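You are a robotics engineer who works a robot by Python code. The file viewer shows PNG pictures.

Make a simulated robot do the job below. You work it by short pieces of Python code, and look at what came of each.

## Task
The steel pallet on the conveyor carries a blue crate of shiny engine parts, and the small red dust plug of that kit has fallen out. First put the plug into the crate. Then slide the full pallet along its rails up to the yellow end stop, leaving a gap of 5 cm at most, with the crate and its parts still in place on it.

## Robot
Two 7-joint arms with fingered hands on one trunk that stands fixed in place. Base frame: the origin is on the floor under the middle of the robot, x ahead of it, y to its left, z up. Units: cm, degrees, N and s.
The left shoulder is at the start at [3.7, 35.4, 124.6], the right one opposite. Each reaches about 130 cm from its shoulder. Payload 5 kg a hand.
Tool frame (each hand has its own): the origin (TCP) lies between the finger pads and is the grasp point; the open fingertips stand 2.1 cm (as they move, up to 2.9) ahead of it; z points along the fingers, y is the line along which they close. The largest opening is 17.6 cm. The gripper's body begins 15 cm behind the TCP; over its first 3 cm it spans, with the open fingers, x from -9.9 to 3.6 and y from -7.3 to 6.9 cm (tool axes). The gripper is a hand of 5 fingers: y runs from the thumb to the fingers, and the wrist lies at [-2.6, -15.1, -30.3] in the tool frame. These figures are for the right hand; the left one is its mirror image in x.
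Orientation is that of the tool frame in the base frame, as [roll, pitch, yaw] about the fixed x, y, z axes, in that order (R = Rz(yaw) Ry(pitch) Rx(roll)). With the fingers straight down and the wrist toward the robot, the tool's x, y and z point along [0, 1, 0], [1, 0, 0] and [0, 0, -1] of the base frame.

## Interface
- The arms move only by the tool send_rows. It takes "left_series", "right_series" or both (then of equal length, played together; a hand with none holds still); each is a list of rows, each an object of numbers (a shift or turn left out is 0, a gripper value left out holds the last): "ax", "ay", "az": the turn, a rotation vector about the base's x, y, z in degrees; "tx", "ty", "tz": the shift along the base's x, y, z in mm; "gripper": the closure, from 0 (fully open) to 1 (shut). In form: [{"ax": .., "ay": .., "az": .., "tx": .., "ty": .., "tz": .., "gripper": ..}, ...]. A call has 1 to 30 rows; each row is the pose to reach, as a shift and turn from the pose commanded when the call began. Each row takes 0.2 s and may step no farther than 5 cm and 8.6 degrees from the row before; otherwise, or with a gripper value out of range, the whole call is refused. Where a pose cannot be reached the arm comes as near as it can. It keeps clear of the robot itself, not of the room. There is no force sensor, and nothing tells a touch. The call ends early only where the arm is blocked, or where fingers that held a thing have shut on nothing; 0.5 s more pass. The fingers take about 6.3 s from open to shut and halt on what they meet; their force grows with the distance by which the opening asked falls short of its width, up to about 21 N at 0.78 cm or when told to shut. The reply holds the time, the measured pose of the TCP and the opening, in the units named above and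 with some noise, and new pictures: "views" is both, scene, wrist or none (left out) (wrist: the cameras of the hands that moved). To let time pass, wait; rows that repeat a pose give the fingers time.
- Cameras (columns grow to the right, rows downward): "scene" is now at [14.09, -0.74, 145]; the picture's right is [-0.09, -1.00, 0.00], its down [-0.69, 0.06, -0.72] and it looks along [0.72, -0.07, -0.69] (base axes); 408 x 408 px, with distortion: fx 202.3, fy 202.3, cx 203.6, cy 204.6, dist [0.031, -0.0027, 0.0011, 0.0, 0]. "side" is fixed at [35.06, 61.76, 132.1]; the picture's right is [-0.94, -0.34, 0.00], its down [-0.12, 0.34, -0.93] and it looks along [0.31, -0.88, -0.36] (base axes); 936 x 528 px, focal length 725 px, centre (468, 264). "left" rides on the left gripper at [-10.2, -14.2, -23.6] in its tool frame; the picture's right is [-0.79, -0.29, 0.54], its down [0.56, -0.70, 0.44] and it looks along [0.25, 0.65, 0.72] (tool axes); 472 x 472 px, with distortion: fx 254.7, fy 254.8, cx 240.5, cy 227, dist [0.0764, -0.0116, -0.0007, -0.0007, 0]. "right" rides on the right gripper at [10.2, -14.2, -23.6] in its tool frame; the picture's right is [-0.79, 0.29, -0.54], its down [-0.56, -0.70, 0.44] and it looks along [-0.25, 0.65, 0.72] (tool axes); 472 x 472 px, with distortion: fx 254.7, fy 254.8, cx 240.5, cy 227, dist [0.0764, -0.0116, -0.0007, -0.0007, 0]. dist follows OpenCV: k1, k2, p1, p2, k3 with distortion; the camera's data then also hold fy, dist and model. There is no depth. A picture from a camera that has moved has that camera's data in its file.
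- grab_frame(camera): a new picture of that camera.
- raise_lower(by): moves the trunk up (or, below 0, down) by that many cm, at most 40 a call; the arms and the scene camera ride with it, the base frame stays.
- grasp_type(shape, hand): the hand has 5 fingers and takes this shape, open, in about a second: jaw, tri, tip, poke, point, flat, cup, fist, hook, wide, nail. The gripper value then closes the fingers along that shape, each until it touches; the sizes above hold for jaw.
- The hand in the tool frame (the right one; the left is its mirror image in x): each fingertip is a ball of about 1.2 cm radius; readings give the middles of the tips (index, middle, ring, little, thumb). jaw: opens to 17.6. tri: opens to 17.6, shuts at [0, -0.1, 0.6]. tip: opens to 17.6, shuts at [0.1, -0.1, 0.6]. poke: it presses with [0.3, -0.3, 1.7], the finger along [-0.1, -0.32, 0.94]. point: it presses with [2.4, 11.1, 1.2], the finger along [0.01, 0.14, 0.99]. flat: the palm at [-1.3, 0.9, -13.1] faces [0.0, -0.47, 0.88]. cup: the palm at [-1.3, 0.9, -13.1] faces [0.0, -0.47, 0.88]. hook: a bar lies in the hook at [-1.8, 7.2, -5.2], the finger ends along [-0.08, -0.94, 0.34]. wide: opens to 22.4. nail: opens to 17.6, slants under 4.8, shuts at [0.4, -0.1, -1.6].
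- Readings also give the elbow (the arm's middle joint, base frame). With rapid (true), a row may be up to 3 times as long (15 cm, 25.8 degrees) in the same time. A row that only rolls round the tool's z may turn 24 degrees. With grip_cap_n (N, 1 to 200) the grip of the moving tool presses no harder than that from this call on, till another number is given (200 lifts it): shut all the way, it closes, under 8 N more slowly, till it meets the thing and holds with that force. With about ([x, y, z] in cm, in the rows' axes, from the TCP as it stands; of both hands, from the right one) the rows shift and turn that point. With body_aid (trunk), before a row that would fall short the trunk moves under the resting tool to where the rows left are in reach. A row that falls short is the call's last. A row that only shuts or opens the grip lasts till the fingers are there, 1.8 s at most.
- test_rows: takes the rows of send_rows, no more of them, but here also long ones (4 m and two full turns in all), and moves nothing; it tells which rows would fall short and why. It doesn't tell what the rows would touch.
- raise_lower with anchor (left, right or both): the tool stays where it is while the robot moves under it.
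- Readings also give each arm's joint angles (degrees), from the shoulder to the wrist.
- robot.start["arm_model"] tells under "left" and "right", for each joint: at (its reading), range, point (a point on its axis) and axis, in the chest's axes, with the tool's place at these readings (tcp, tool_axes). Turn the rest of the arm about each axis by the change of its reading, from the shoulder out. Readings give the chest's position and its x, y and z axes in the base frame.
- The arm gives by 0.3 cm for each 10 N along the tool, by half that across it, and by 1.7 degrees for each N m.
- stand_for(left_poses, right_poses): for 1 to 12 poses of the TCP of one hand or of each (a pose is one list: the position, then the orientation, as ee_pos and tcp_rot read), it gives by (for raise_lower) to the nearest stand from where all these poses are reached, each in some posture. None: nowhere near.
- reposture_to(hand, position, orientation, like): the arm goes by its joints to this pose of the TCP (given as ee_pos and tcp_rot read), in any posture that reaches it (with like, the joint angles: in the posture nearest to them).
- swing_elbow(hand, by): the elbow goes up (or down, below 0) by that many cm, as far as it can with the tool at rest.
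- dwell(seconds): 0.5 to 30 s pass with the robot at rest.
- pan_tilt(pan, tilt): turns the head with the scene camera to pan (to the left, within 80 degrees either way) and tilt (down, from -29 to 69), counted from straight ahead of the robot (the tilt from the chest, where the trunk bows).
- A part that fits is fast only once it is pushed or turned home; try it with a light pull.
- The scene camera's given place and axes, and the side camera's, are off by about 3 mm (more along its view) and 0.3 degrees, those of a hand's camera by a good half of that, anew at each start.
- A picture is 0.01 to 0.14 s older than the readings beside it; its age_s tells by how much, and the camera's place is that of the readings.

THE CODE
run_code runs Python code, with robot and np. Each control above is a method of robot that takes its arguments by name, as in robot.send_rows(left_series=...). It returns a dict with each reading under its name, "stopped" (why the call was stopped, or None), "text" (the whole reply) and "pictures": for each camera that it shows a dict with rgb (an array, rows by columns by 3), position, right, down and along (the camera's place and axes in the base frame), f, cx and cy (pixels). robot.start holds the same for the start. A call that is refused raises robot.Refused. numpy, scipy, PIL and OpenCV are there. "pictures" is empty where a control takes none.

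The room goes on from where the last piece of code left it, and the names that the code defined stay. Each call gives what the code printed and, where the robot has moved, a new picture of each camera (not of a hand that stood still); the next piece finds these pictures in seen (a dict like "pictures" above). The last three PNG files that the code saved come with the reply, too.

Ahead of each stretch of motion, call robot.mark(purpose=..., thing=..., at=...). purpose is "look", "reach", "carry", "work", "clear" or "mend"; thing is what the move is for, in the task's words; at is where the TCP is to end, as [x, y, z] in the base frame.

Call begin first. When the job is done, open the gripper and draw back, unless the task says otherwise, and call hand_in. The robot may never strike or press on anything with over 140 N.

Request:
begin()

```text
The code runs in /workdir/runs/start0.
time: 0.0
left_ee_pos: [81.85, 23.91, 114.26]
left_tcp_rot: [-180.0, 0.0, 90.1]
left_width: 17.56
left_shape: jaw
left_fingertips: [[-1.0, 9.94, 0.57], [1.9, 9.87, 0.63], [4.82, 10.07, 0.01], [7.57, 9.82, -3.15], [-0.09, -10.11, 0.4]]
left_joint angles: [72.6, 21.4, -32.2, 103.8, 37.0, -116.8, 39.6]
left_elbow: [48.8, 51.71, 110.33]
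right_ee_pos: [76.24, -45.83, 108.24]
right_tcp_rot: [-179.9, 0.0, 90.0]
right_width: 17.56
right_shape: jaw
right_fingertips: [[1.09, 9.91, 0.66], [-1.82, 10.08, 0.73], [-4.81, 10.14, -0.11], [-7.49, 9.83, -3.19], [-0.06, -10.08, 0.36]]
right_joint angles: [60.1, 48.0, -24.0, 113.3, 52.9, -104.6, 34.1]
right_elbow: [34.32, -71.53, 107.95]
trunk travel left (down, up): [-40.5, 39.6]
chest position: [3.39, 0.05, 124.64]
chest axes: [[0.9966, 0.0002, -0.0822], [-0.0002, 1.0, 0.0], [0.0822, 0.0, 0.9966]]
head pan, tilt: [-5.2, 43.0]
at 0 s; pictures: scene, right, left, side
```

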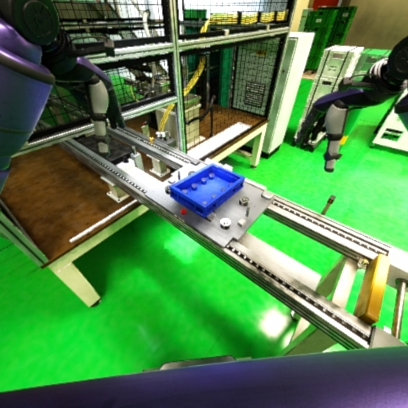

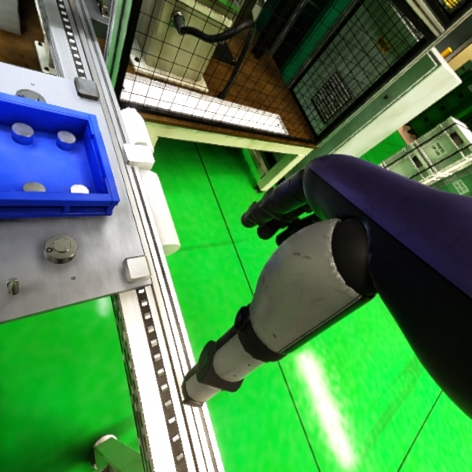

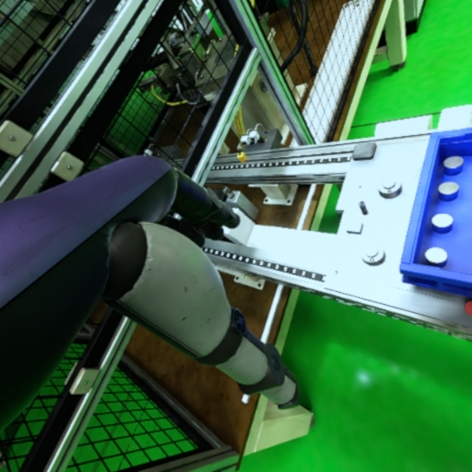

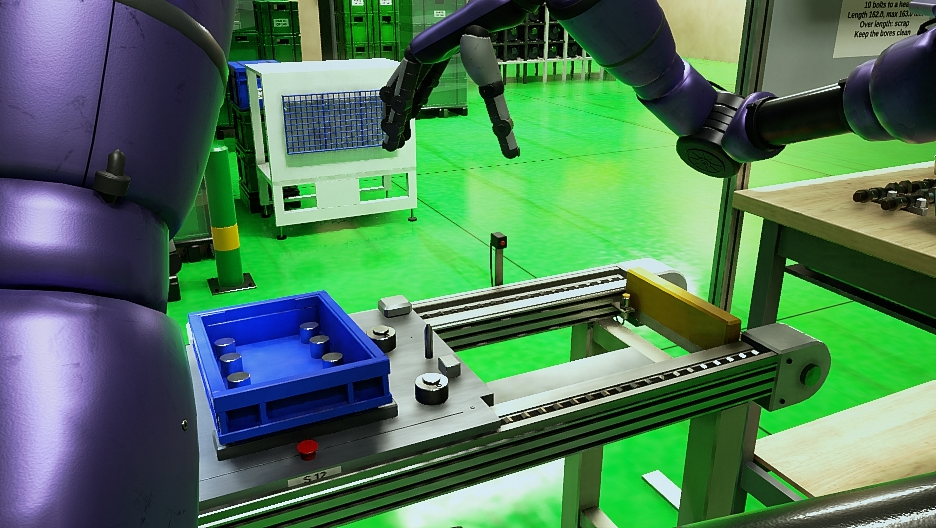

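```python
import cv2, json
from PIL import Image
print(robot.start.keys())
P0=robot.start['pictures']
for k,v in P0.items():
    print(k,{a:(b if a!='rgb' else b.shape) for a,b in v.items()})
print(robot.start['arm_model'])
def crop(p,box,s,name):
    im=Image.fromarray(np.asarray(p['rgb']).astype(np.uint8)).crop(box)
    im=im.resize((int(im.width*s),int(im.height*s)),Image.BICUBIC); im.save(name)
crop(P0['scene'],(130,140,300,270),6,'a.png')
crop(P0['side'],(170,270,520,520),3.4,'b.png')
crop(P0['scene'],(0,0,408,408),2.6,'c.png')
```

```text
dict_keys(['stopped', 'text', 'time', 'left_ee_pos', 'left_tcp_rot', 'left_width', 'left_shape', 'left_fingertips', 'left_joint angles', 'left_elbow', 'right_ee_pos', 'right_tcp_rot', 'right_width', 'right_shape', 'right_fingertips', 'right_joint angles', 'right_elbow', 'trunk travel left (down, up)', 'chest position', 'chest axes', 'head pan, tilt', 'pictures', 'arm_model'])
scene {'position': array([ 14.09,  -0.74, 145.  ]), 'right': array([-0.0896, -0.996 ,  0.0013]), 'down': array([-0.6897,  0.0611, -0.7216]), 'along': array([ 0.7186, -0.0656, -0.6924]), 'f': 202.3, 'cx': 203.6, 'cy': 204.6, 'fy': 202.3, 'dist': array([ 0.031 , -0.0027,  0.0011,  0.    ,  0.    ]), 'model': 'radial', 'age_s': 0.02, 'rgb': (408, 408, 3)}
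right {'position': array([ 62.07, -35.61, 131.74]), 'right': array([ 0.2872, -0.7896,  0.5422]), 'down': array([-0.7017, -0.5588, -0.442 ]), 'along': array([ 0.6519, -0.2535, -0.7146]), 'f': 254.7, 'cx': 240.5, 'cy': 227.0, 'fy': 254.8, 'dist': array([ 0.0764, -0.0116, -0.0007, -0.0007,  0.    ]), 'model': 'radial', 'age_s': 0.046, 'rgb': (472, 472, 3)}
left {'position': array([ 67.56,  13.57, 137.86]), 'right': array([-0.2856, -0.7914, -0.5404]), 'down': array([-0.7045,  0.5557, -0.4415]), 'along': array([ 0.6497,  0.2547, -0.7163]), 'f': 254.7, 'cx': 240.5, 'cy': 227.0, 'fy': 254.8, 'dist': array([ 0.0764, -0.0116, -0.0007, -0.0007,  0.    ]), 'model': 'radial', 'age_s': 0.037, 'rgb': (472, 472, 3)}
side {'position': array([ 35.06,  61.76, 132.1 ]), 'right': array([-0.9416, -0.3368,  0.    ]), 'down': array([-0.1207,  0.3376, -0.9335]), 'along': array([ 0.3144, -0.879 , -0.3585]), 'f': 725.3, 'cx': 468.0, 'cy': 264.0, 'age_s': 0.112, 'rgb': (528, 936, 3)}
{'left': {'at': [72.56, 21.4, -32.24, 103.82, 37.04, -116.82, 39.62], 'range': [[-66.0, 170.0], [-23.0, 147.0], [-147.0, 147.0], [2.0, 144.0], [-164.0, 164.0], [-115.0, 115.0], [-172.0, 172.0]], 'point': [[0.19, 26.84, -0.06], [0.19, 35.41, -0.06], [13.55, 40.88, -4.04], [46.31, 51.8, -10.57], [52.86, 44.27, 0.89], [59.21, 26.43, 25.85], [62.93, 26.43, 21.8]], 'axis': [[0.0, -1.0, 0.0], [0.2859, 0.0, 0.9583], [-0.8922, -0.3648, 0.2662], [0.1432, -0.7875, -0.5994], [-0.2028, 0.5695, -0.7966], [-0.4692, -0.7706, -0.4314], [-0.6756, -0.0014, 0.7373]], 'slides': [False, False, False, False, False, False, False], 'tcp': [77.12, 23.84, -2.83], 'tool_axes': [[-0.0012, 1.0, 0.0008], [0.9954, 0.0012, 0.0958], [0.0958, 0.0009, -0.9954]]}, 'right': {'at': [60.07, 48.0, -24.04, 113.27, 52.91, -104.65, 34.11], 'range': [[-66.0, 170.0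], [-23.0, 147.0], [-147.0, 147.0], [2.0, 144.0], [-164.0, 164.0], [-115.0, 115.0], [-172.0, 172.0]], 'point': [[0.19, -26.84, -0.06], [0.19, -35.41, -0.06], [8.95, -46.54, -4.93], [31.99, -71.51, -13.91], [41.18, -65.6, -3.35], [54.34, -48.55, 19.41], [58.06, -48.56, 15.35]], 'axis': [[0.0, -1.0, 0.0], [-0.4863, 0.0, -0.8738], [0.5847, -0.7431, -0.3254], [-0.3949, -0.6111, 0.686], [0.42, 0.544, 0.7264], [0.4136, -0.8272, 0.3804], [0.6753, -0.0015, -0.7375]], 'slides': [False, False, False, False, False, False, False], 'tcp': [72.24, -45.99, -9.28], 'tool_axes': [[-0.0001, 1.0, -0.002], [0.9954, 0.0002, 0.0955], [0.0955, -0.002, -0.9954]]}}
at 0 s; pictures: a.png, b.png, c.png
```

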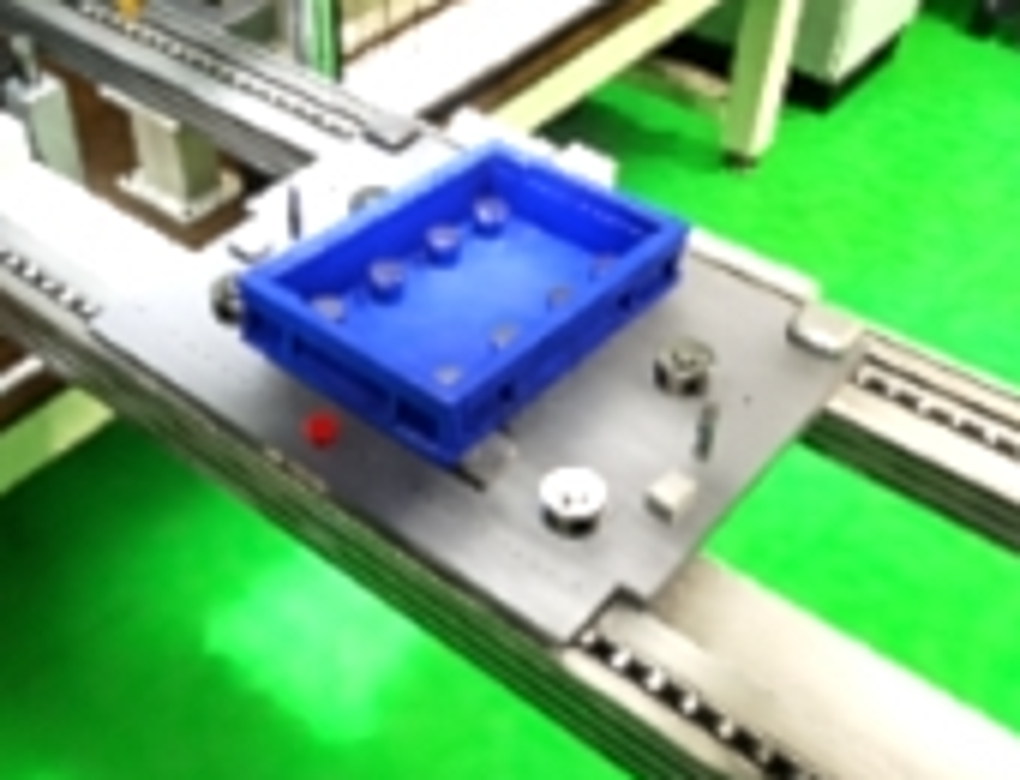

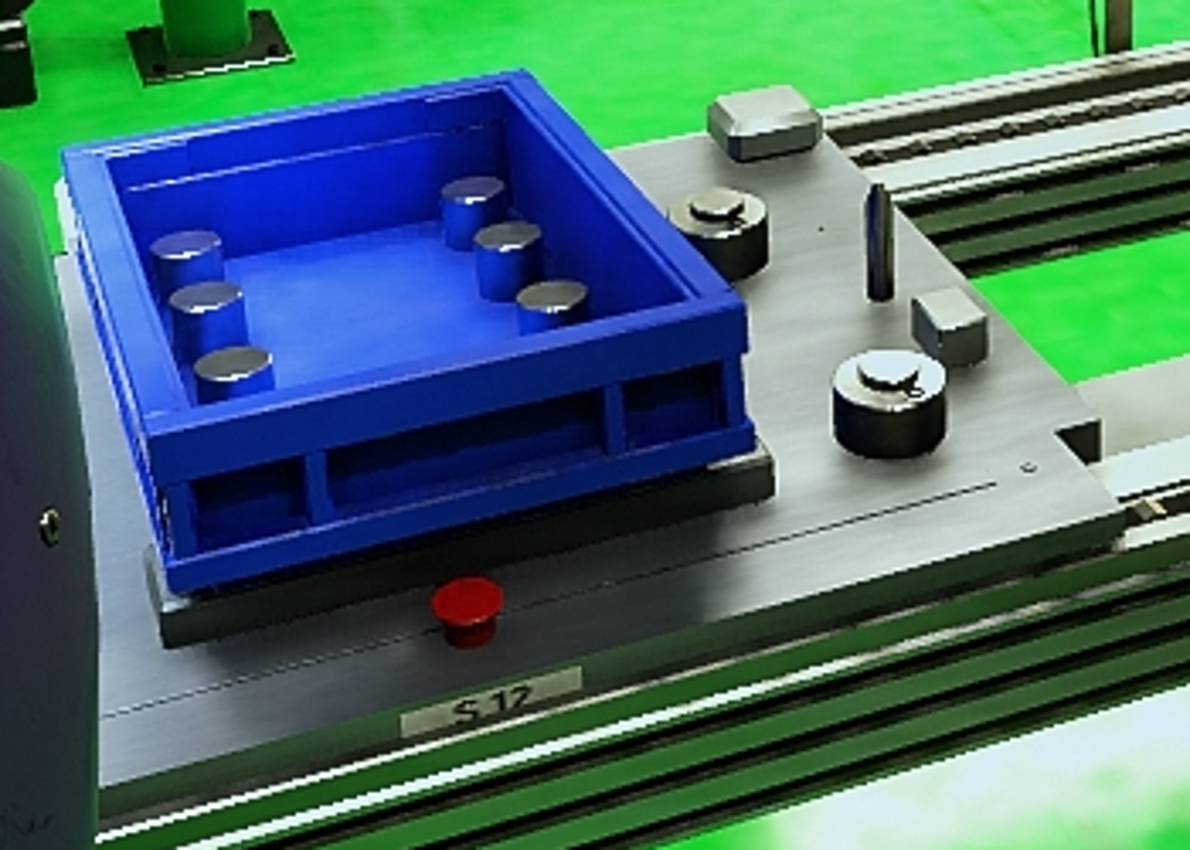

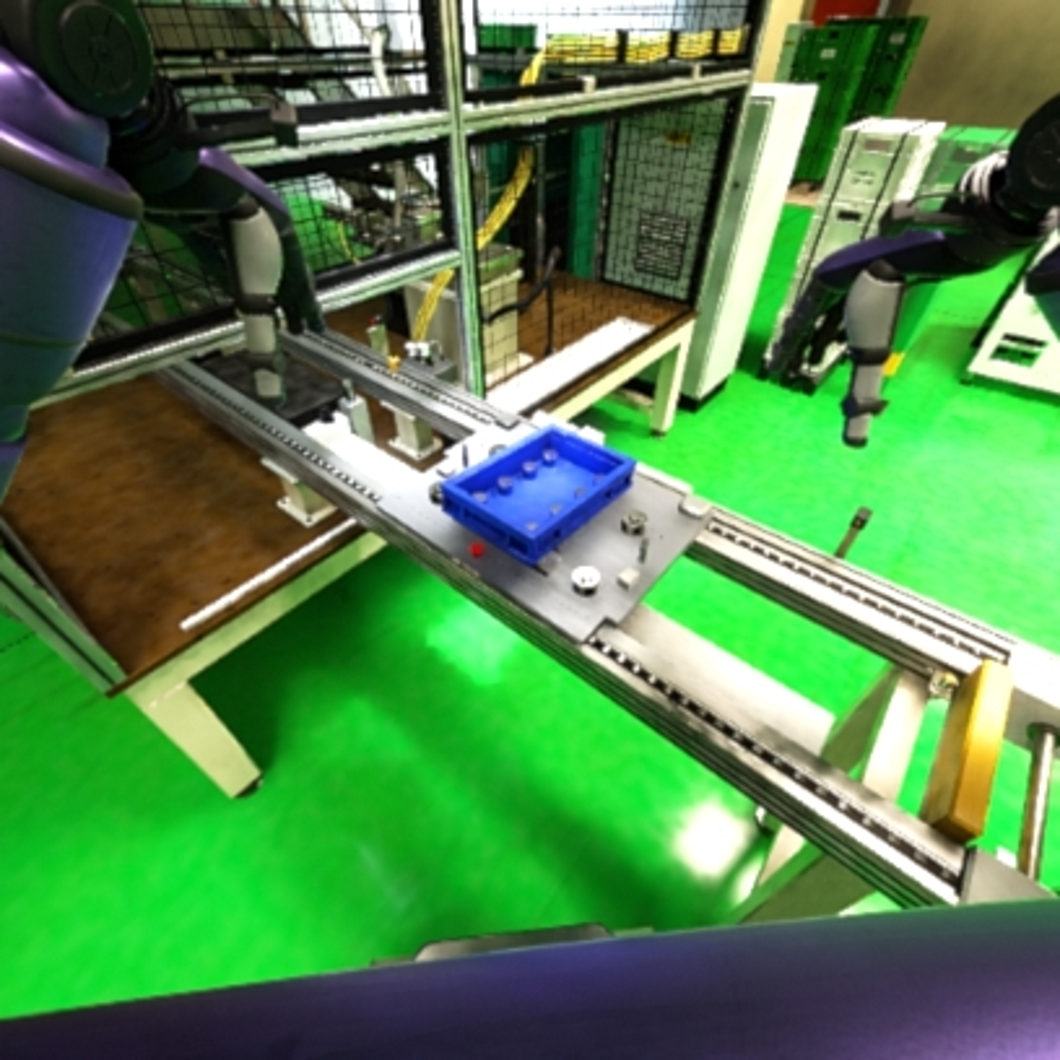

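```python
from scipy.spatial.transform import Rotation as Rot
def Kof(p): return np.array([[p['f'],0,p['cx']],[0,p.get('fy',p['f']),p['cy']],[0,0,1.]])
def Dof(p): return np.array(p.get('dist',np.zeros(5)),float)
def ray(p,uv):
    n=cv2.undistortPointsIter(np.array([[uv]],float),Kof(p),Dof(p),None,None,(3,100,1e-9))[0,0]
    d=n[0]*np.array(p['right'])+n[1]*np.array(p['down'])+np.array(p['along'])
    return np.array(p['position'],float),d/np.linalg.norm(d)
def proj(p,X):
    X=np.atleast_2d(np.array(X,float))-p['position']
    c=np.stack([X@p['right'],X@p['down'],X@p['along']],1)
    return cv2.projectPoints(c,np.zeros(3),np.zeros(3),Kof(p),Dof(p))[0][:,0]
def tri(*obs):
    A=np.zeros((3,3));b=np.zeros(3);rs=[]
    for p,uv in obs:
        o,d=ray(p,uv);M=np.eye(3)-np.outer(d,d);A+=M;b+=M@o;rs.append((o,M))
    X=np.linalg.solve(A,b)
    return X.round(2),[round(float(np.linalg.norm(M@(X-o))),2) for o,M in rs]
def onz(p,uv,z):
    o,d=ray(p,uv);return (o+d*(z-o[2])/d[2]).round(2)
def gcrop(p,box,s,name,step=10,pts=None,gain=1):
    im=np.asarray(p['rgb']).astype(np.uint8)
    if gain!=1: im=(255*(im/255.)**(1/gain)).astype(np.uint8)
    im=Image.fromarray(im).crop(box)
    im=np.array(im.resize((int(im.width*s),int(im.height*s)),Image.BICUBIC))
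    for x in range((box[0]//step+1)*step,box[2],step):
        X=int((x-box[0]+.5)*s);cv2.line(im,(X,0),(X,8),(255,255,0),1);cv2.putText(im,str(x),(X-12,20),0,.38,(255,0,255),1)
    for y in range((box[1]//step+1)*step,box[3],step):
        Y=int((y-box[1]+.5)*s);cv2.line(im,(0,Y),(8,Y),(255,255,0),1);cv2.putText(im,str(y),(10,Y+4),0,.38,(255,0,255),1)
    if pts is not None:
        for u,v in proj(p,pts):
            cv2.circle(im,(int((u-box[0]+.5)*s),int((v-box[1]+.5)*s)),3,(255,128,0),-1)
    Image.fromarray(im).save(name)
def red(p):
    im=np.asarray(p['rgb']).astype(int)
    m=((im[...,0]>70)&(im[...,0]>2*im[...,1])&(im[...,0]>2*im[...,2])).astype(np.uint8)
    n,l,st,c=cv2.connectedComponentsWithStats(m)
    return [(st[i].tolist(),c[i].round(1).tolist()) for i in range(1,n) if st[i,4]>6]
for k in P0: print(k,red(P0[k]))
gcrop(P0['left'],(300,100,472,350),4.5,'a.png')
gcrop(P0['right'],(0,50,200,350),4,'b.png')
gcrop(P0['side'],(560,230,860,430),4,'c.png')
```

```text
scene [([313, 0, 25, 10, 160], [323.6, 3.0]), ([181, 209, 6, 6, 25], [183.3, 211.1])]
right []
left [([466, 301, 6, 14, 68], [468.9, 307.0])]
side [([501, 242, 4, 3, 11], [502.4, 242.9]), ([297, 440, 21, 14, 227], [307.2, 446.4])]
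at 0 s; pictures: a.png, b.png, c.png
```

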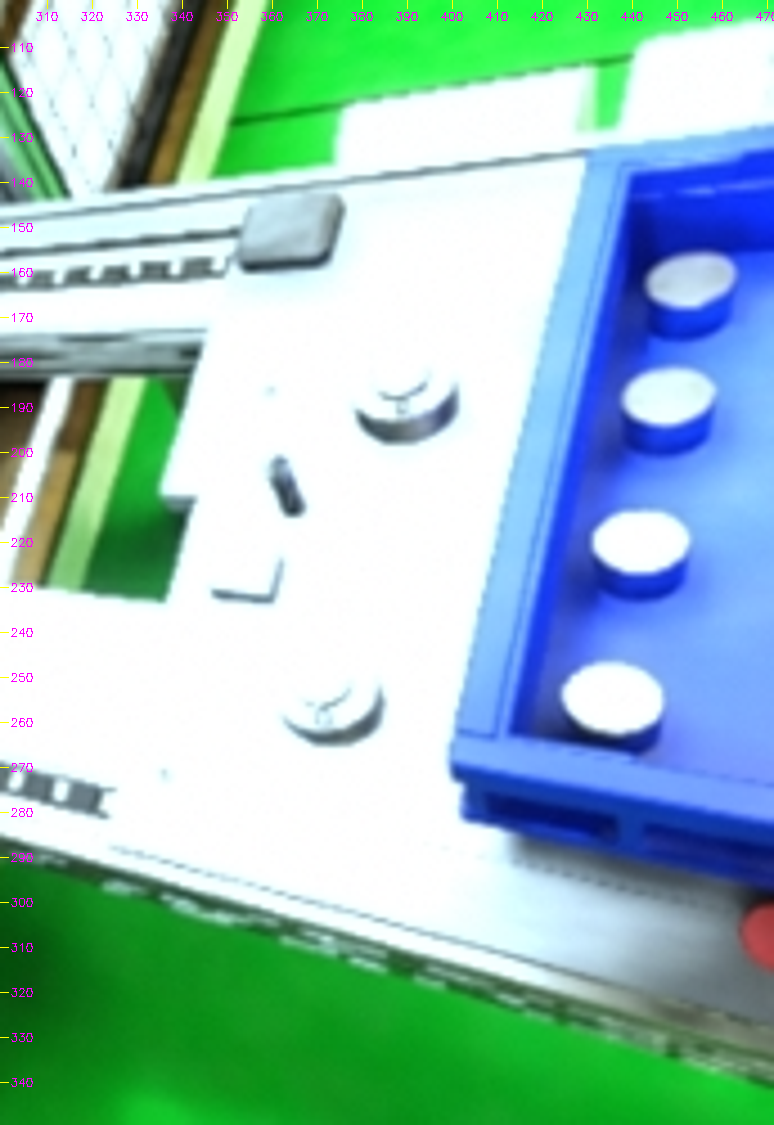

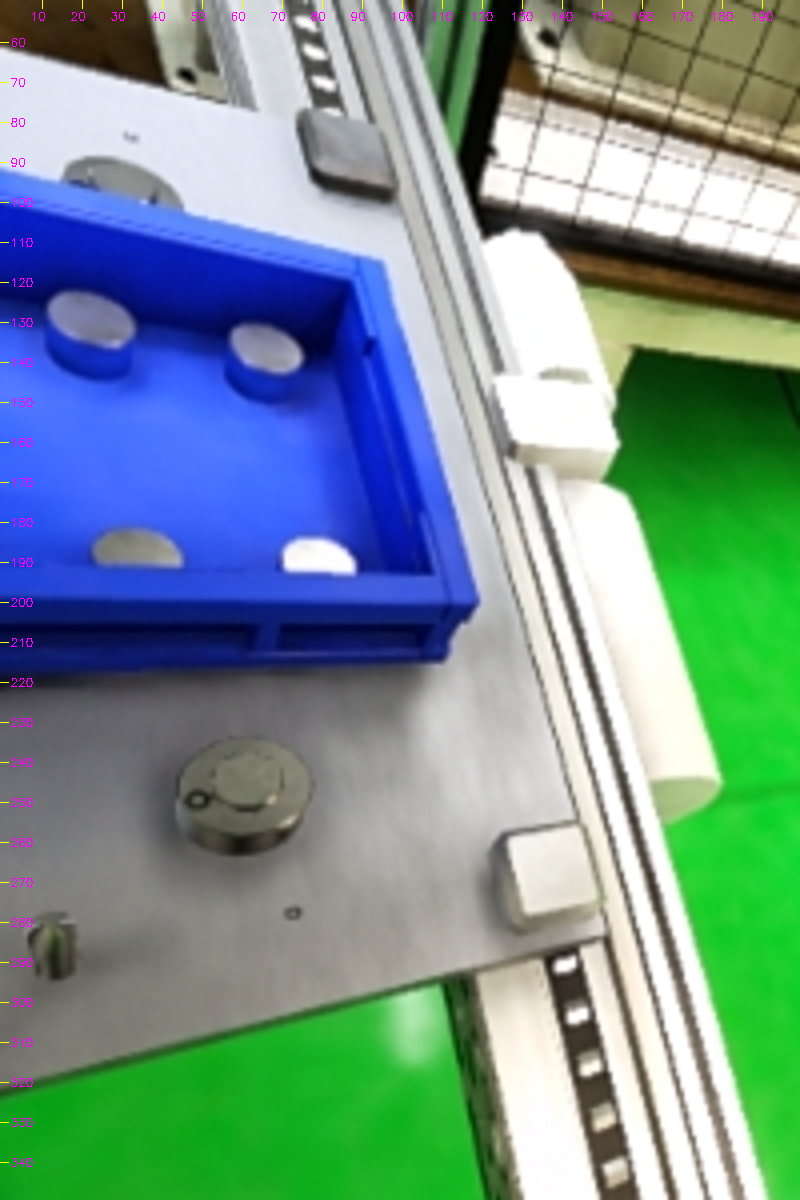

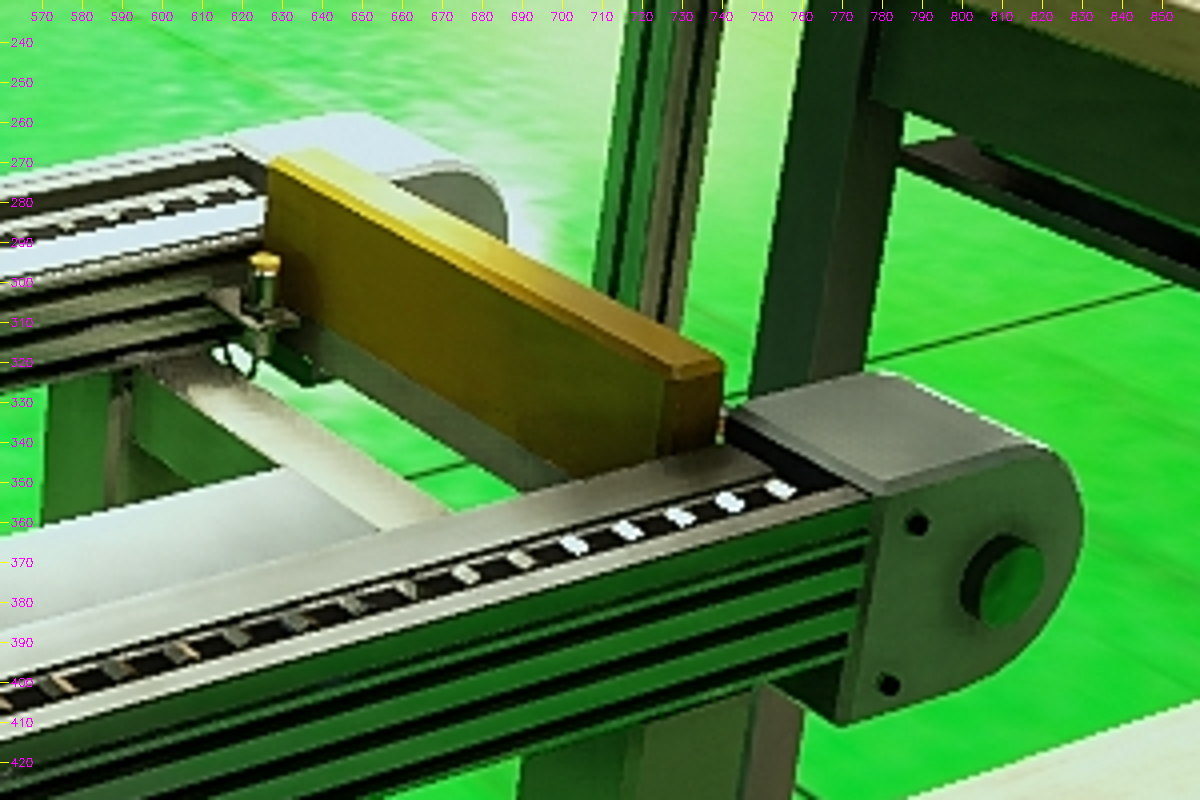

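```python
S,D,L,Rr=P0['scene'],P0['side'],P0['left'],P0['right']
def s_(x,y): return (130+x/6-.5,140+y/6-.5)
def d_(x,y): return (170+x/3.4-.5,270+y/3.4-.5)
F={}
F['plug']=tri((S,s_(320,427)),(D,d_(467,598)))
F['crate near-right top']=tri((S,s_(446,404)),(D,d_(745,296)))
F['crate near-left top']=tri((S,s_(238,275)),(D,d_(148,432)),(L,(400,266)))
F['crate far-left top']=tri((S,s_(497,140)),(D,d_(62,148)),(L,(430,133)),(Rr,(95,114)))
F['crate far-right top']=tri((S,s_(692,222)),(D,d_(525,68)),(Rr,(119,199)))
F['puck nr']=tri((S,s_(573,487)),(D,d_(888,366)))
F['puck fr']=tri((S,s_(686,355)),(D,d_(716,199)),(Rr,(61,244)))
F['pin r top']=tri((S,s_(712,405)),(D,d_(879,186)),(Rr,(12,285)))
F['pal near-right corner']=tri((S,s_(566,642)),(D,d_(1122,510)))
F['pal far-right corner']=tri((S,s_(866,330)),(Rr,(151,283)))
F['hole fr']=tri((D,d_(821,229)),(Rr,(73,277.5)))
F['pin l top']=tri((S,s_(293,188)),(L,(361.5,202)))
F['pal near-left corner']=tri((S,s_(90,328)),(L,(321,286)))
F['part L1']=tri((S,s_(488,210)),(D,d_(186,243)),(L,(453,162)),(Rr,(66,136)))
F['part L2']=tri((S,s_(443,238)),(D,d_(206,295)),(L,(448,187.5)),(Rr,(22,129)))
F['part L3']=tri((S,s_(386,272)),(D,d_(233,361)),(L,(442,220)))
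F['part L4']=tri((S,s_(326,305)),(L,(436,255)))
F['part R1']=tri((D,d_(472,189)),(Rr,(79,189)))
F['part R2']=tri((S,s_(561,293)),(D,d_(508,235)),(Rr,(33.5,188)))
F['part R3']=tri((S,s_(504,335)),(D,d_(552,293)))
for k,v in F.items(): print(k,v)
gcrop(S,(300,210,408,360),7,'a.png')
gcrop(D,(280,425,340,475),16,'b.png',5,gain=1.5)
gcrop(S,(130,140,230,240),10,'c.png',gain=.6)
```

```text
plug (array([75.5 ,  2.57, 83.26]), [0.2, 0.2])
crate near-right top (array([68.87, -5.84, 91.46]), [0.31, 0.31])
crate near-left top (array([83.19,  7.63, 91.14]), [0.1, 0.12, 0.17])
crate far-left top (array([104.16, -13.3 ,  88.14]), [0.27, 0.41, 0.23, 0.09])
crate far-right top (array([ 90.16, -27.22,  88.46]), [0.05, 0.22, 0.2])
puck nr (array([ 67.18, -14.19,  84.59]), [0.26, 0.26])
puck fr (array([ 79.62, -24.93,  84.47]), [0.37, 0.43, 0.15])
pin r top (array([ 71.62, -24.68,  86.63]), [0.28, 0.47, 0.6])
pal near-right corner (array([ 57.19, -12.3 ,  81.54]), [0.27, 0.27])
pal far-right corner (array([ 81.92, -40.14,  83.02]), [0.51, 0.51])
hole fr (array([ 76.8 , -29.37,  81.73]), [0.14, 0.14])
pin l top (array([99.65,  4.23, 87.01]), [0.07, 0.07])
pal near-left corner (array([90.77, 21.21, 80.54]), [0.18, 0.18])
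part L1 (array([ 97.62, -12.26,  85.4 ]), [0.29, 0.32, 0.11, 0.25])
part L2 (array([93.35, -8.04, 85.89]), [0.24, 0.35, 0.08, 0.27])
part L3 (array([88.23, -2.94, 86.87]), [0.17, 0.24, 0.1])
part L4 (array([83.25,  1.78, 87.77]), [0.09, 0.09])
part R1 (array([ 89.32, -20.84,  85.53]), [0.16, 0.16])
part R2 (array([ 84.99, -16.43,  86.09]), [0.32, 0.16, 0.38])
part R3 (array([ 79.79, -11.05,  87.11]), [0.14, 0.14])
at 0 s; pictures: a.png, b.png, c.png
```

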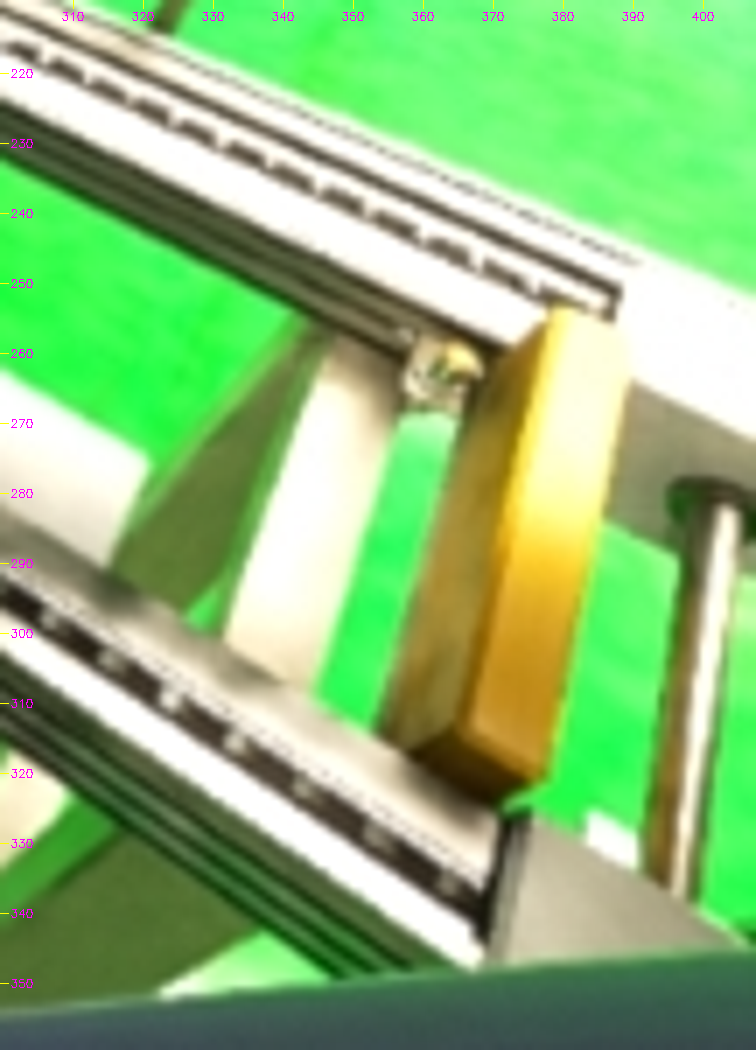

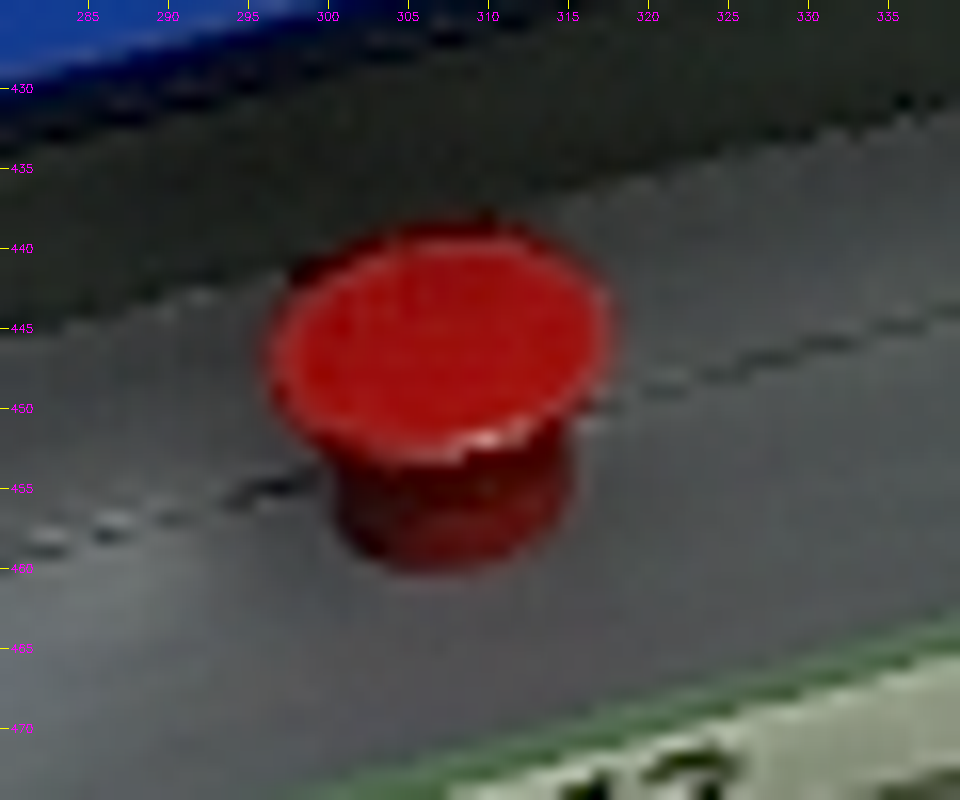

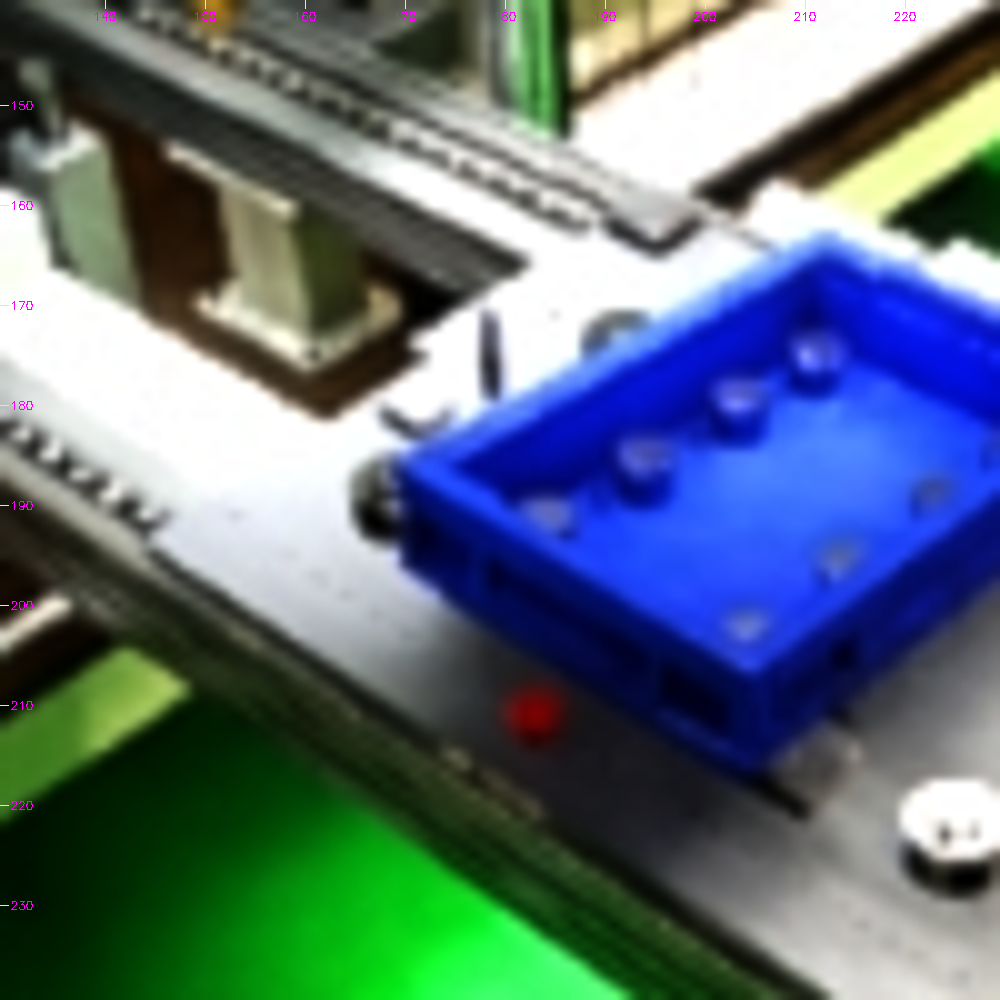

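```python
A=np.array([-1,-1,0])/2**.5; B=np.array([1,-1,0])/2**.5; Z=np.array([0,0,1.])
def ab(X): X=np.array(X,float); return np.stack([X@A,X@B,X@Z],-1).round(2)
def xyz(a,b,z): return a*A+b*B+z*Z
F['stop near-front top']=tri((S,(366.5,315)),(D,(726,323.5)))
F['stop far-front top']=tri((S,(378,254)),(D,(627,269)))
F['stop near-back top']=tri((S,(377.5,320)),(D,(740,321)))
F['sensor']=tri((S,(365,260.5)),(D,(625.5,294)))
F['rail end']=tri((S,(371,325.5)),(D,(741,334)))
for k,v in F.items(): print(k,ab(v[0]),v[1])
def ortho(p,z,a0=-95,a1=30,b0=40,b1=100,s=9,gain=1):
    aa,bb=np.meshgrid(np.arange(a0,a1,1/s),np.arange(b1,b0,-1/s))
    X=aa[...,None]*A+bb[...,None]*B+z*Z
    uv=proj(p,X.reshape(-1,3)).reshape(*aa.shape,2).astype(np.float32)
    im=np.asarray(p['rgb']).astype(np.uint8)
    if gain!=1: im=(255*(im/255.)**(1/gain)).astype(np.uint8)
    im=cv2.remap(im,uv[...,0],uv[...,1],cv2.INTER_CUBIC)
    st=5 if s<30 else 1
    for a in range(int(np.ceil(a0/st))*st,int(a1),st):
        x=int((a-a0)*s);cv2.line(im,(x,0),(x,7),(255,255,0),1);cv2.putText(im,str(a),(x-12,19),0,.38,(255,0,255),1)
        for b in range(int(np.ceil(b0/st))*st,int(b1),st): cv2.circle(im,(x,int((b1-b)*s)),1,(255,0,255),-1)
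    for b in range(int(np.ceil(b0/st))*st,int(b1),st):
        y=int((b1-b)*s);cv2.line(im,(0,y),(7,y),(255,255,0),1);cv2.putText(im,str(b),(9,y+4),0,.38,(255,0,255),1)
    return im
Image.fromarray(np.vstack([ortho(S,81.5,gain=.7),ortho(D,81.5)])).save('a.png')
Image.fromarray(np.vstack([ortho(L,81.5,gain=.4),ortho(Rr,81.5)])).save('b.png')
```

```text
plug [-55.2   51.57  83.26] [0.2, 0.2]
crate near-right top [-44.57  52.83  91.46] [0.31, 0.31]
crate near-left top [-64.22  53.43  91.14] [0.1, 0.12, 0.17]
crate far-left top [-64.25  83.06  88.14] [0.27, 0.41, 0.23, 0.09]
crate far-right top [-44.51  83.    88.46] [0.05, 0.22, 0.2]
puck nr [-37.47  57.54  84.59] [0.26, 0.26]
puck fr [-38.67  73.93  84.47] [0.37, 0.43, 0.15]
pin r top [-33.19  68.09  86.63] [0.28, 0.47, 0.6]
pal near-right corner [-31.74  49.14  81.54] [0.27, 0.27]
pal far-right corner [-29.54  86.31  83.02] [0.51, 0.51]
hole fr [-33.54  75.07  81.73] [0.14, 0.14]
pin l top [-73.45  67.47  87.01] [0.07, 0.07]
pal near-left corner [-79.18  49.19  80.54] [0.18, 0.18]
part L1 [-60.36  77.7   85.4 ] [0.29, 0.32, 0.11, 0.25]
part L2 [-60.32  71.69  85.89] [0.24, 0.35, 0.08, 0.27]
part L3 [-60.31  64.47  86.87] [0.17, 0.24, 0.1]
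part L4 [-60.13  57.61  87.77] [0.09, 0.09]
part R1 [-48.42  77.89  85.53] [0.16, 0.16]
part R2 [-48.48  71.71  86.09] [0.32, 0.16, 0.38]
part R3 [-48.61  64.23  87.11] [0.14, 0.14]
stop near-front top [12.25 56.24 82.46] [0.56, 0.56]
stop far-front top [11.29 80.53 83.16] [0.48, 0.48]
stop near-back top [14.83 56.32 82.55] [0.22, 0.22]
sensor [ 9.58 78.4  79.42] [0.33, 0.33]
rail end [14.3  55.   80.85] [0.43, 0.43]
at 0 s; pictures: a.png, b.png
```

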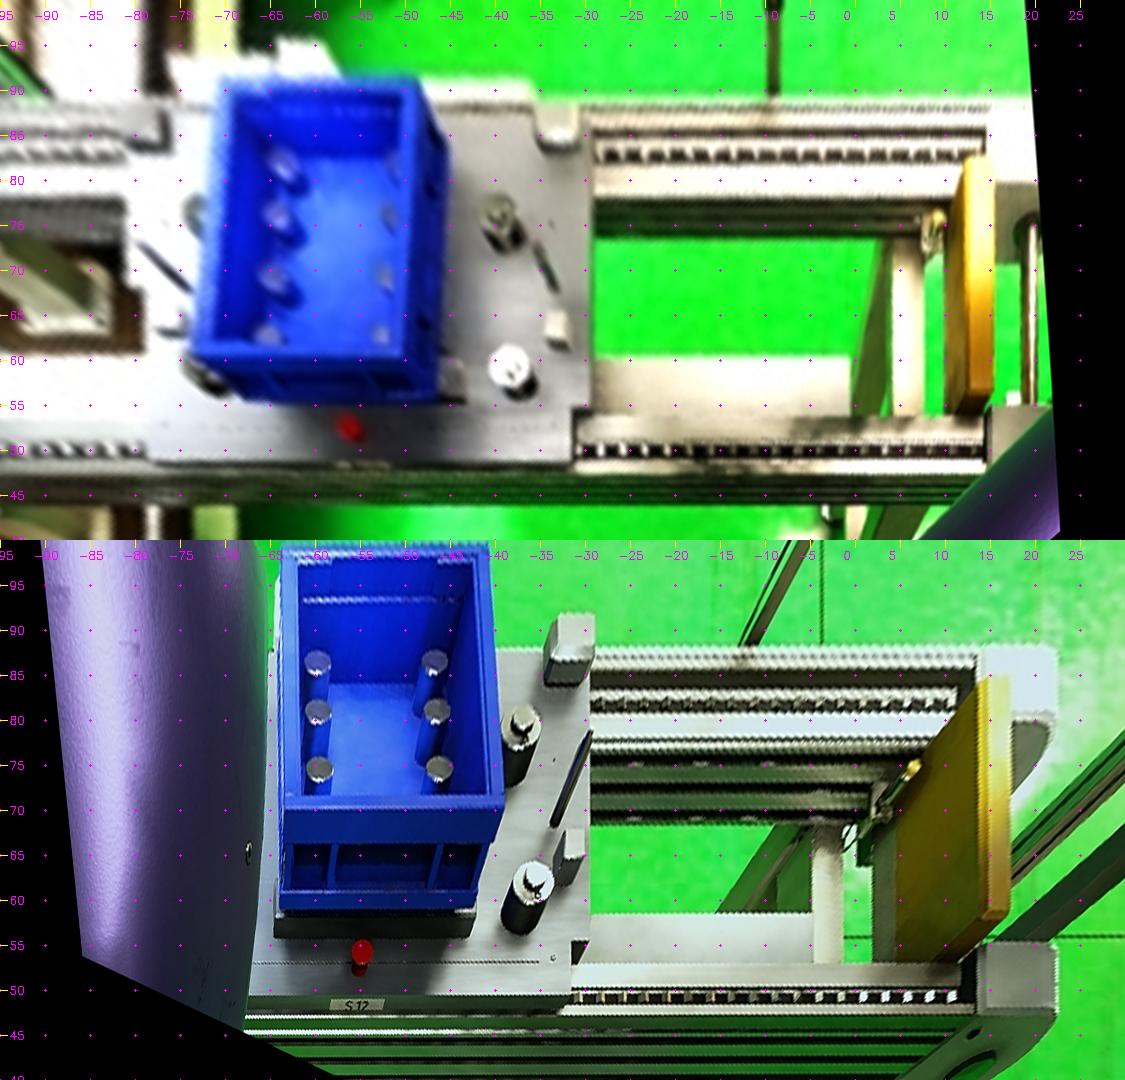

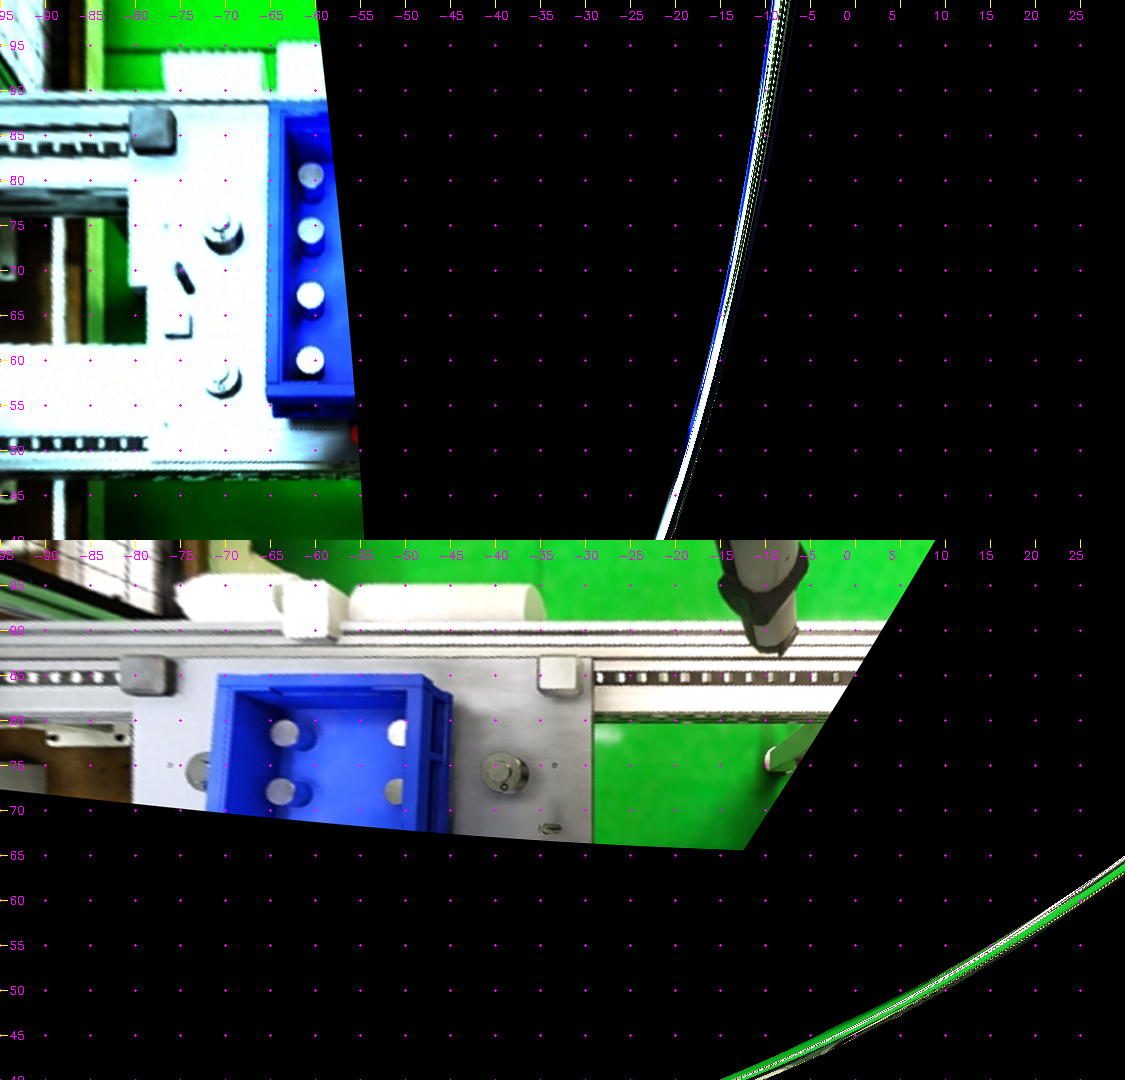

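```python
from scipy.spatial.transform import Slerp
def Rof(rpy): return Rot.from_euler('xyz',rpy,degrees=True)
def toolR(tilt,pitch=0):
    t=np.radians(tilt); y=-A; z=np.sin(t)*B-np.cos(t)*Z; x=np.cross(y,z)
    return Rot.from_matrix(np.stack([x,y,z],1))*Rot.from_euler('x',pitch,degrees=True)
cur={'p':np.array(robot.start['left_ee_pos']),'R':Rof(robot.start['left_tcp_rot'])}
def mkrows(ps,Rs,gs=None):
    rows=[]
    for i,(p,R) in enumerate(zip(ps,Rs)):
        d=(p-cur['p'])*10; w=(R*cur['R'].inv()).as_rotvec(degrees=True)
        r=dict(tx=float(d[0]),ty=float(d[1]),tz=float(d[2]),ax=float(w[0]),ay=float(w[1]),az=float(w[2]))
        if gs is not None and gs[i] is not None: r['gripper']=float(gs[i])
        rows.append(r)
    return rows
def ease(n): 
    t=np.arange(1,n+1)/n; return t*t*(3-2*t)
def bez(pts,s):
    pts=[np.array(p,float) for p in pts]
    while len(pts)>1: pts=[(1-s)*a+s*b for a,b in zip(pts[:-1],pts[1:])]
    return pts[0]
def path(ctrl,R1,n):
    s=ease(n); sl=Slerp([0,1],Rot.concatenate([cur['R'],R1]))
    return [bez([cur['p']]+list(ctrl),k) for k in s],[sl(min(k,1)) for k in s]
Rg=toolR(30); plug=xyz(-55.2,51.6,83.0)
zt=Rg.apply([0,0,1])
pre=plug-zt*9
ps,Rs=path([plug-zt*18,pre],Rg,22)
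print(Rg.as_euler('xyz',degrees=True),pre)
print(robot.test_rows(left_series=mkrows(ps+[plug-0.6*zt,xyz(-55,47,98),xyz(-54.5,72,98),xyz(-54.5,72,85)],Rs+[Rg]*4))['text'])
robot.mark(purpose='reach',thing='red dust plug',at=[float(v) for v in plug])
r=robot.grasp_type(shape='tip',hand='left'); print(r['text'])
```

```text
[180.  30. 135.] [72.33702372  5.72756493 90.79422863]
every row is in reach
left fingertips at the last pose, as now bent (base frame): [[97.2, -6.2, 85.1], [95.4, -4.4, 83.5], [93.5, -2.3, 82.7], [90.5, 0.2, 84.1], [82.3, -19.7, 84.7]]
time: 0.9
left_ee_pos: [81.75, 23.92, 114.29]
left_tcp_rot: [-179.9, -0.1, 90.2]
left_width: 16.85
left_shape: tip
left_fingertips: [[-0.08, 10.01, 0.51], [1.62, -0.56, -7.46], [4.34, -1.43, -8.92], [6.43, -1.5, -10.01], [-0.09, -10.11, 0.4]]
left_joint angles: [72.6, 21.4, -32.3, 103.8, 37.0, -117.0, 39.7]
left_elbow: [48.8, 51.71, 110.33]
right_ee_pos: [76.27, -45.96, 108.31]
right_tcp_rot: [-179.9, 0.0, 90.0]
right_width: 17.56
right_shape: jaw
right_fingertips: [[1.09, 9.91, 0.66], [-1.82, 10.08, 0.73], [-4.81, 10.14, -0.11], [-7.49, 9.83, -3.19], [-0.06, -10.08, 0.36]]
right_joint angles: [60.1, 48.0, -24.1, 113.3, 52.9, -104.7, 34.1]
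right_elbow: [34.32, -71.53, 107.95]
trunk travel left (down, up): [-40.5, 39.6]
chest position: [3.37, 0.04, 124.64]
chest axes: [[0.9966, 0.0002, -0.082], [-0.0002, 1.0, 0.0001], [0.082, -0.0001, 0.9966]]
head pan, tilt: [-5.2, 43.0]
at 1 s; pictures: scene, left, side
```

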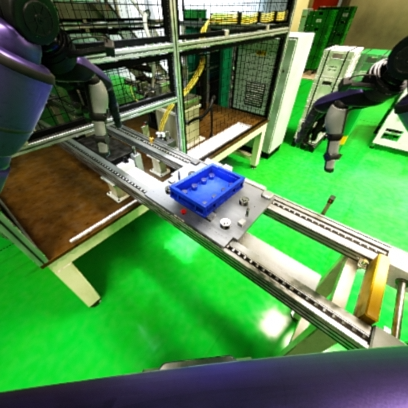

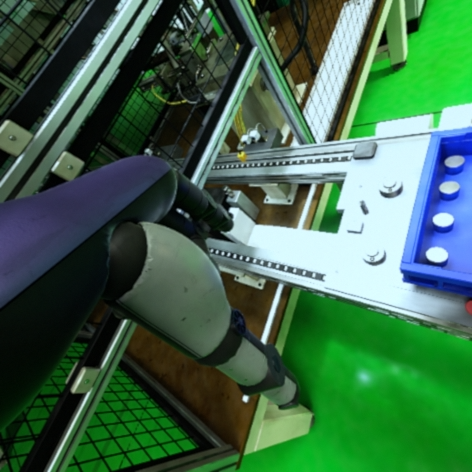

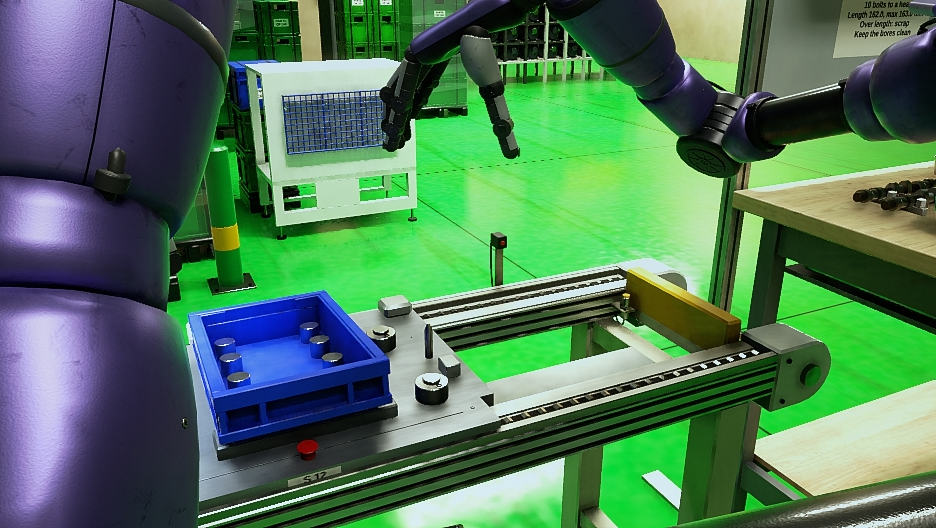

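```python
def go(ps,Rs,gs=None,**kw):
    r=robot.send_rows(left_series=mkrows(ps,Rs,gs),**kw)
    if r['stopped'] is None: cur['p']=np.array(ps[-1]);cur['R']=Rs[-1]
    print('stopped',r['stopped']);print(r['text'])
    print('ab',ab(r['left_ee_pos']),'cmd',ab(cur['p']))
    print('tips ab',ab(tips(r)).tolist())
    return r
def tips(r): return np.array(r['left_ee_pos'])+Rof(r['left_tcp_rot']).apply(np.array(r['left_fingertips']))
cur['p']=np.array([81.8,23.91,114.27]);cur['R']=Rof([180,0,90.1])
pre=plug-zt*7
ps,Rs=path([plug-zt*18,pre],Rg,22)
gs=list(np.linspace(0,0.71,23)[1:])
robot.mark(purpose='reach',thing='red dust plug',at=[float(v) for v in plug])
r=go(ps,Rs,gs,views='both')
```

```text
stopped None
time: 6.6
left_ee_pos: [72.91, 4.9, 89.22]
left_tcp_rot: [179.9, 29.7, 134.9]
left_width: 5.34
left_shape: tip
left_fingertips: [[0.03, 3.85, 0.68], [1.53, -0.67, -8.33], [4.3, -1.36, -9.67], [6.4, -1.43, -10.73], [0.02, -3.95, 0.52]]
left_joint angles: [61.3, 21.0, -69.5, 120.6, 15.8, -112.1, 125.3]
left_elbow: [44.98, 50.23, 100.02]
right_ee_pos: [76.28, -45.96, 108.3]
right_tcp_rot: [-179.9, 0.1, 90.0]
right_width: 17.56
right_shape: jaw
right_fingertips: [[1.09, 9.91, 0.66], [-1.82, 10.08, 0.73], [-4.81, 10.14, -0.11], [-7.49, 9.83, -3.19], [-0.06, -10.08, 0.36]]
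right_joint angles: [60.1, 48.0, -24.1, 113.3, 52.9, -104.7, 34.1]
right_elbow: [34.32, -71.53, 107.95]
left joints allow a turn about the tool's z of: [360.0, -40.0]
trunk travel left (down, up): [-40.5, 39.6]
chest position: [3.38, 0.04, 124.64]
chest axes: [[0.9966, 0.0001, -0.0821], [-0.0001, 1.0, 0.0001], [0.0821, -0.0001, 0.9966]]
head pan, tilt: [-5.2, 43.0]
ab [-55.02  48.09  89.22] cmd [-55.2   48.1   89.06]
tips ab [[-58.87, 48.4, 88.62], [-54.34, 42.63, 95.7], [-53.66, 39.56, 95.49], [-53.59, 37.21, 95.37], [-51.07, 48.33, 88.75]]
at 7 s; pictures: scene, left, side
```

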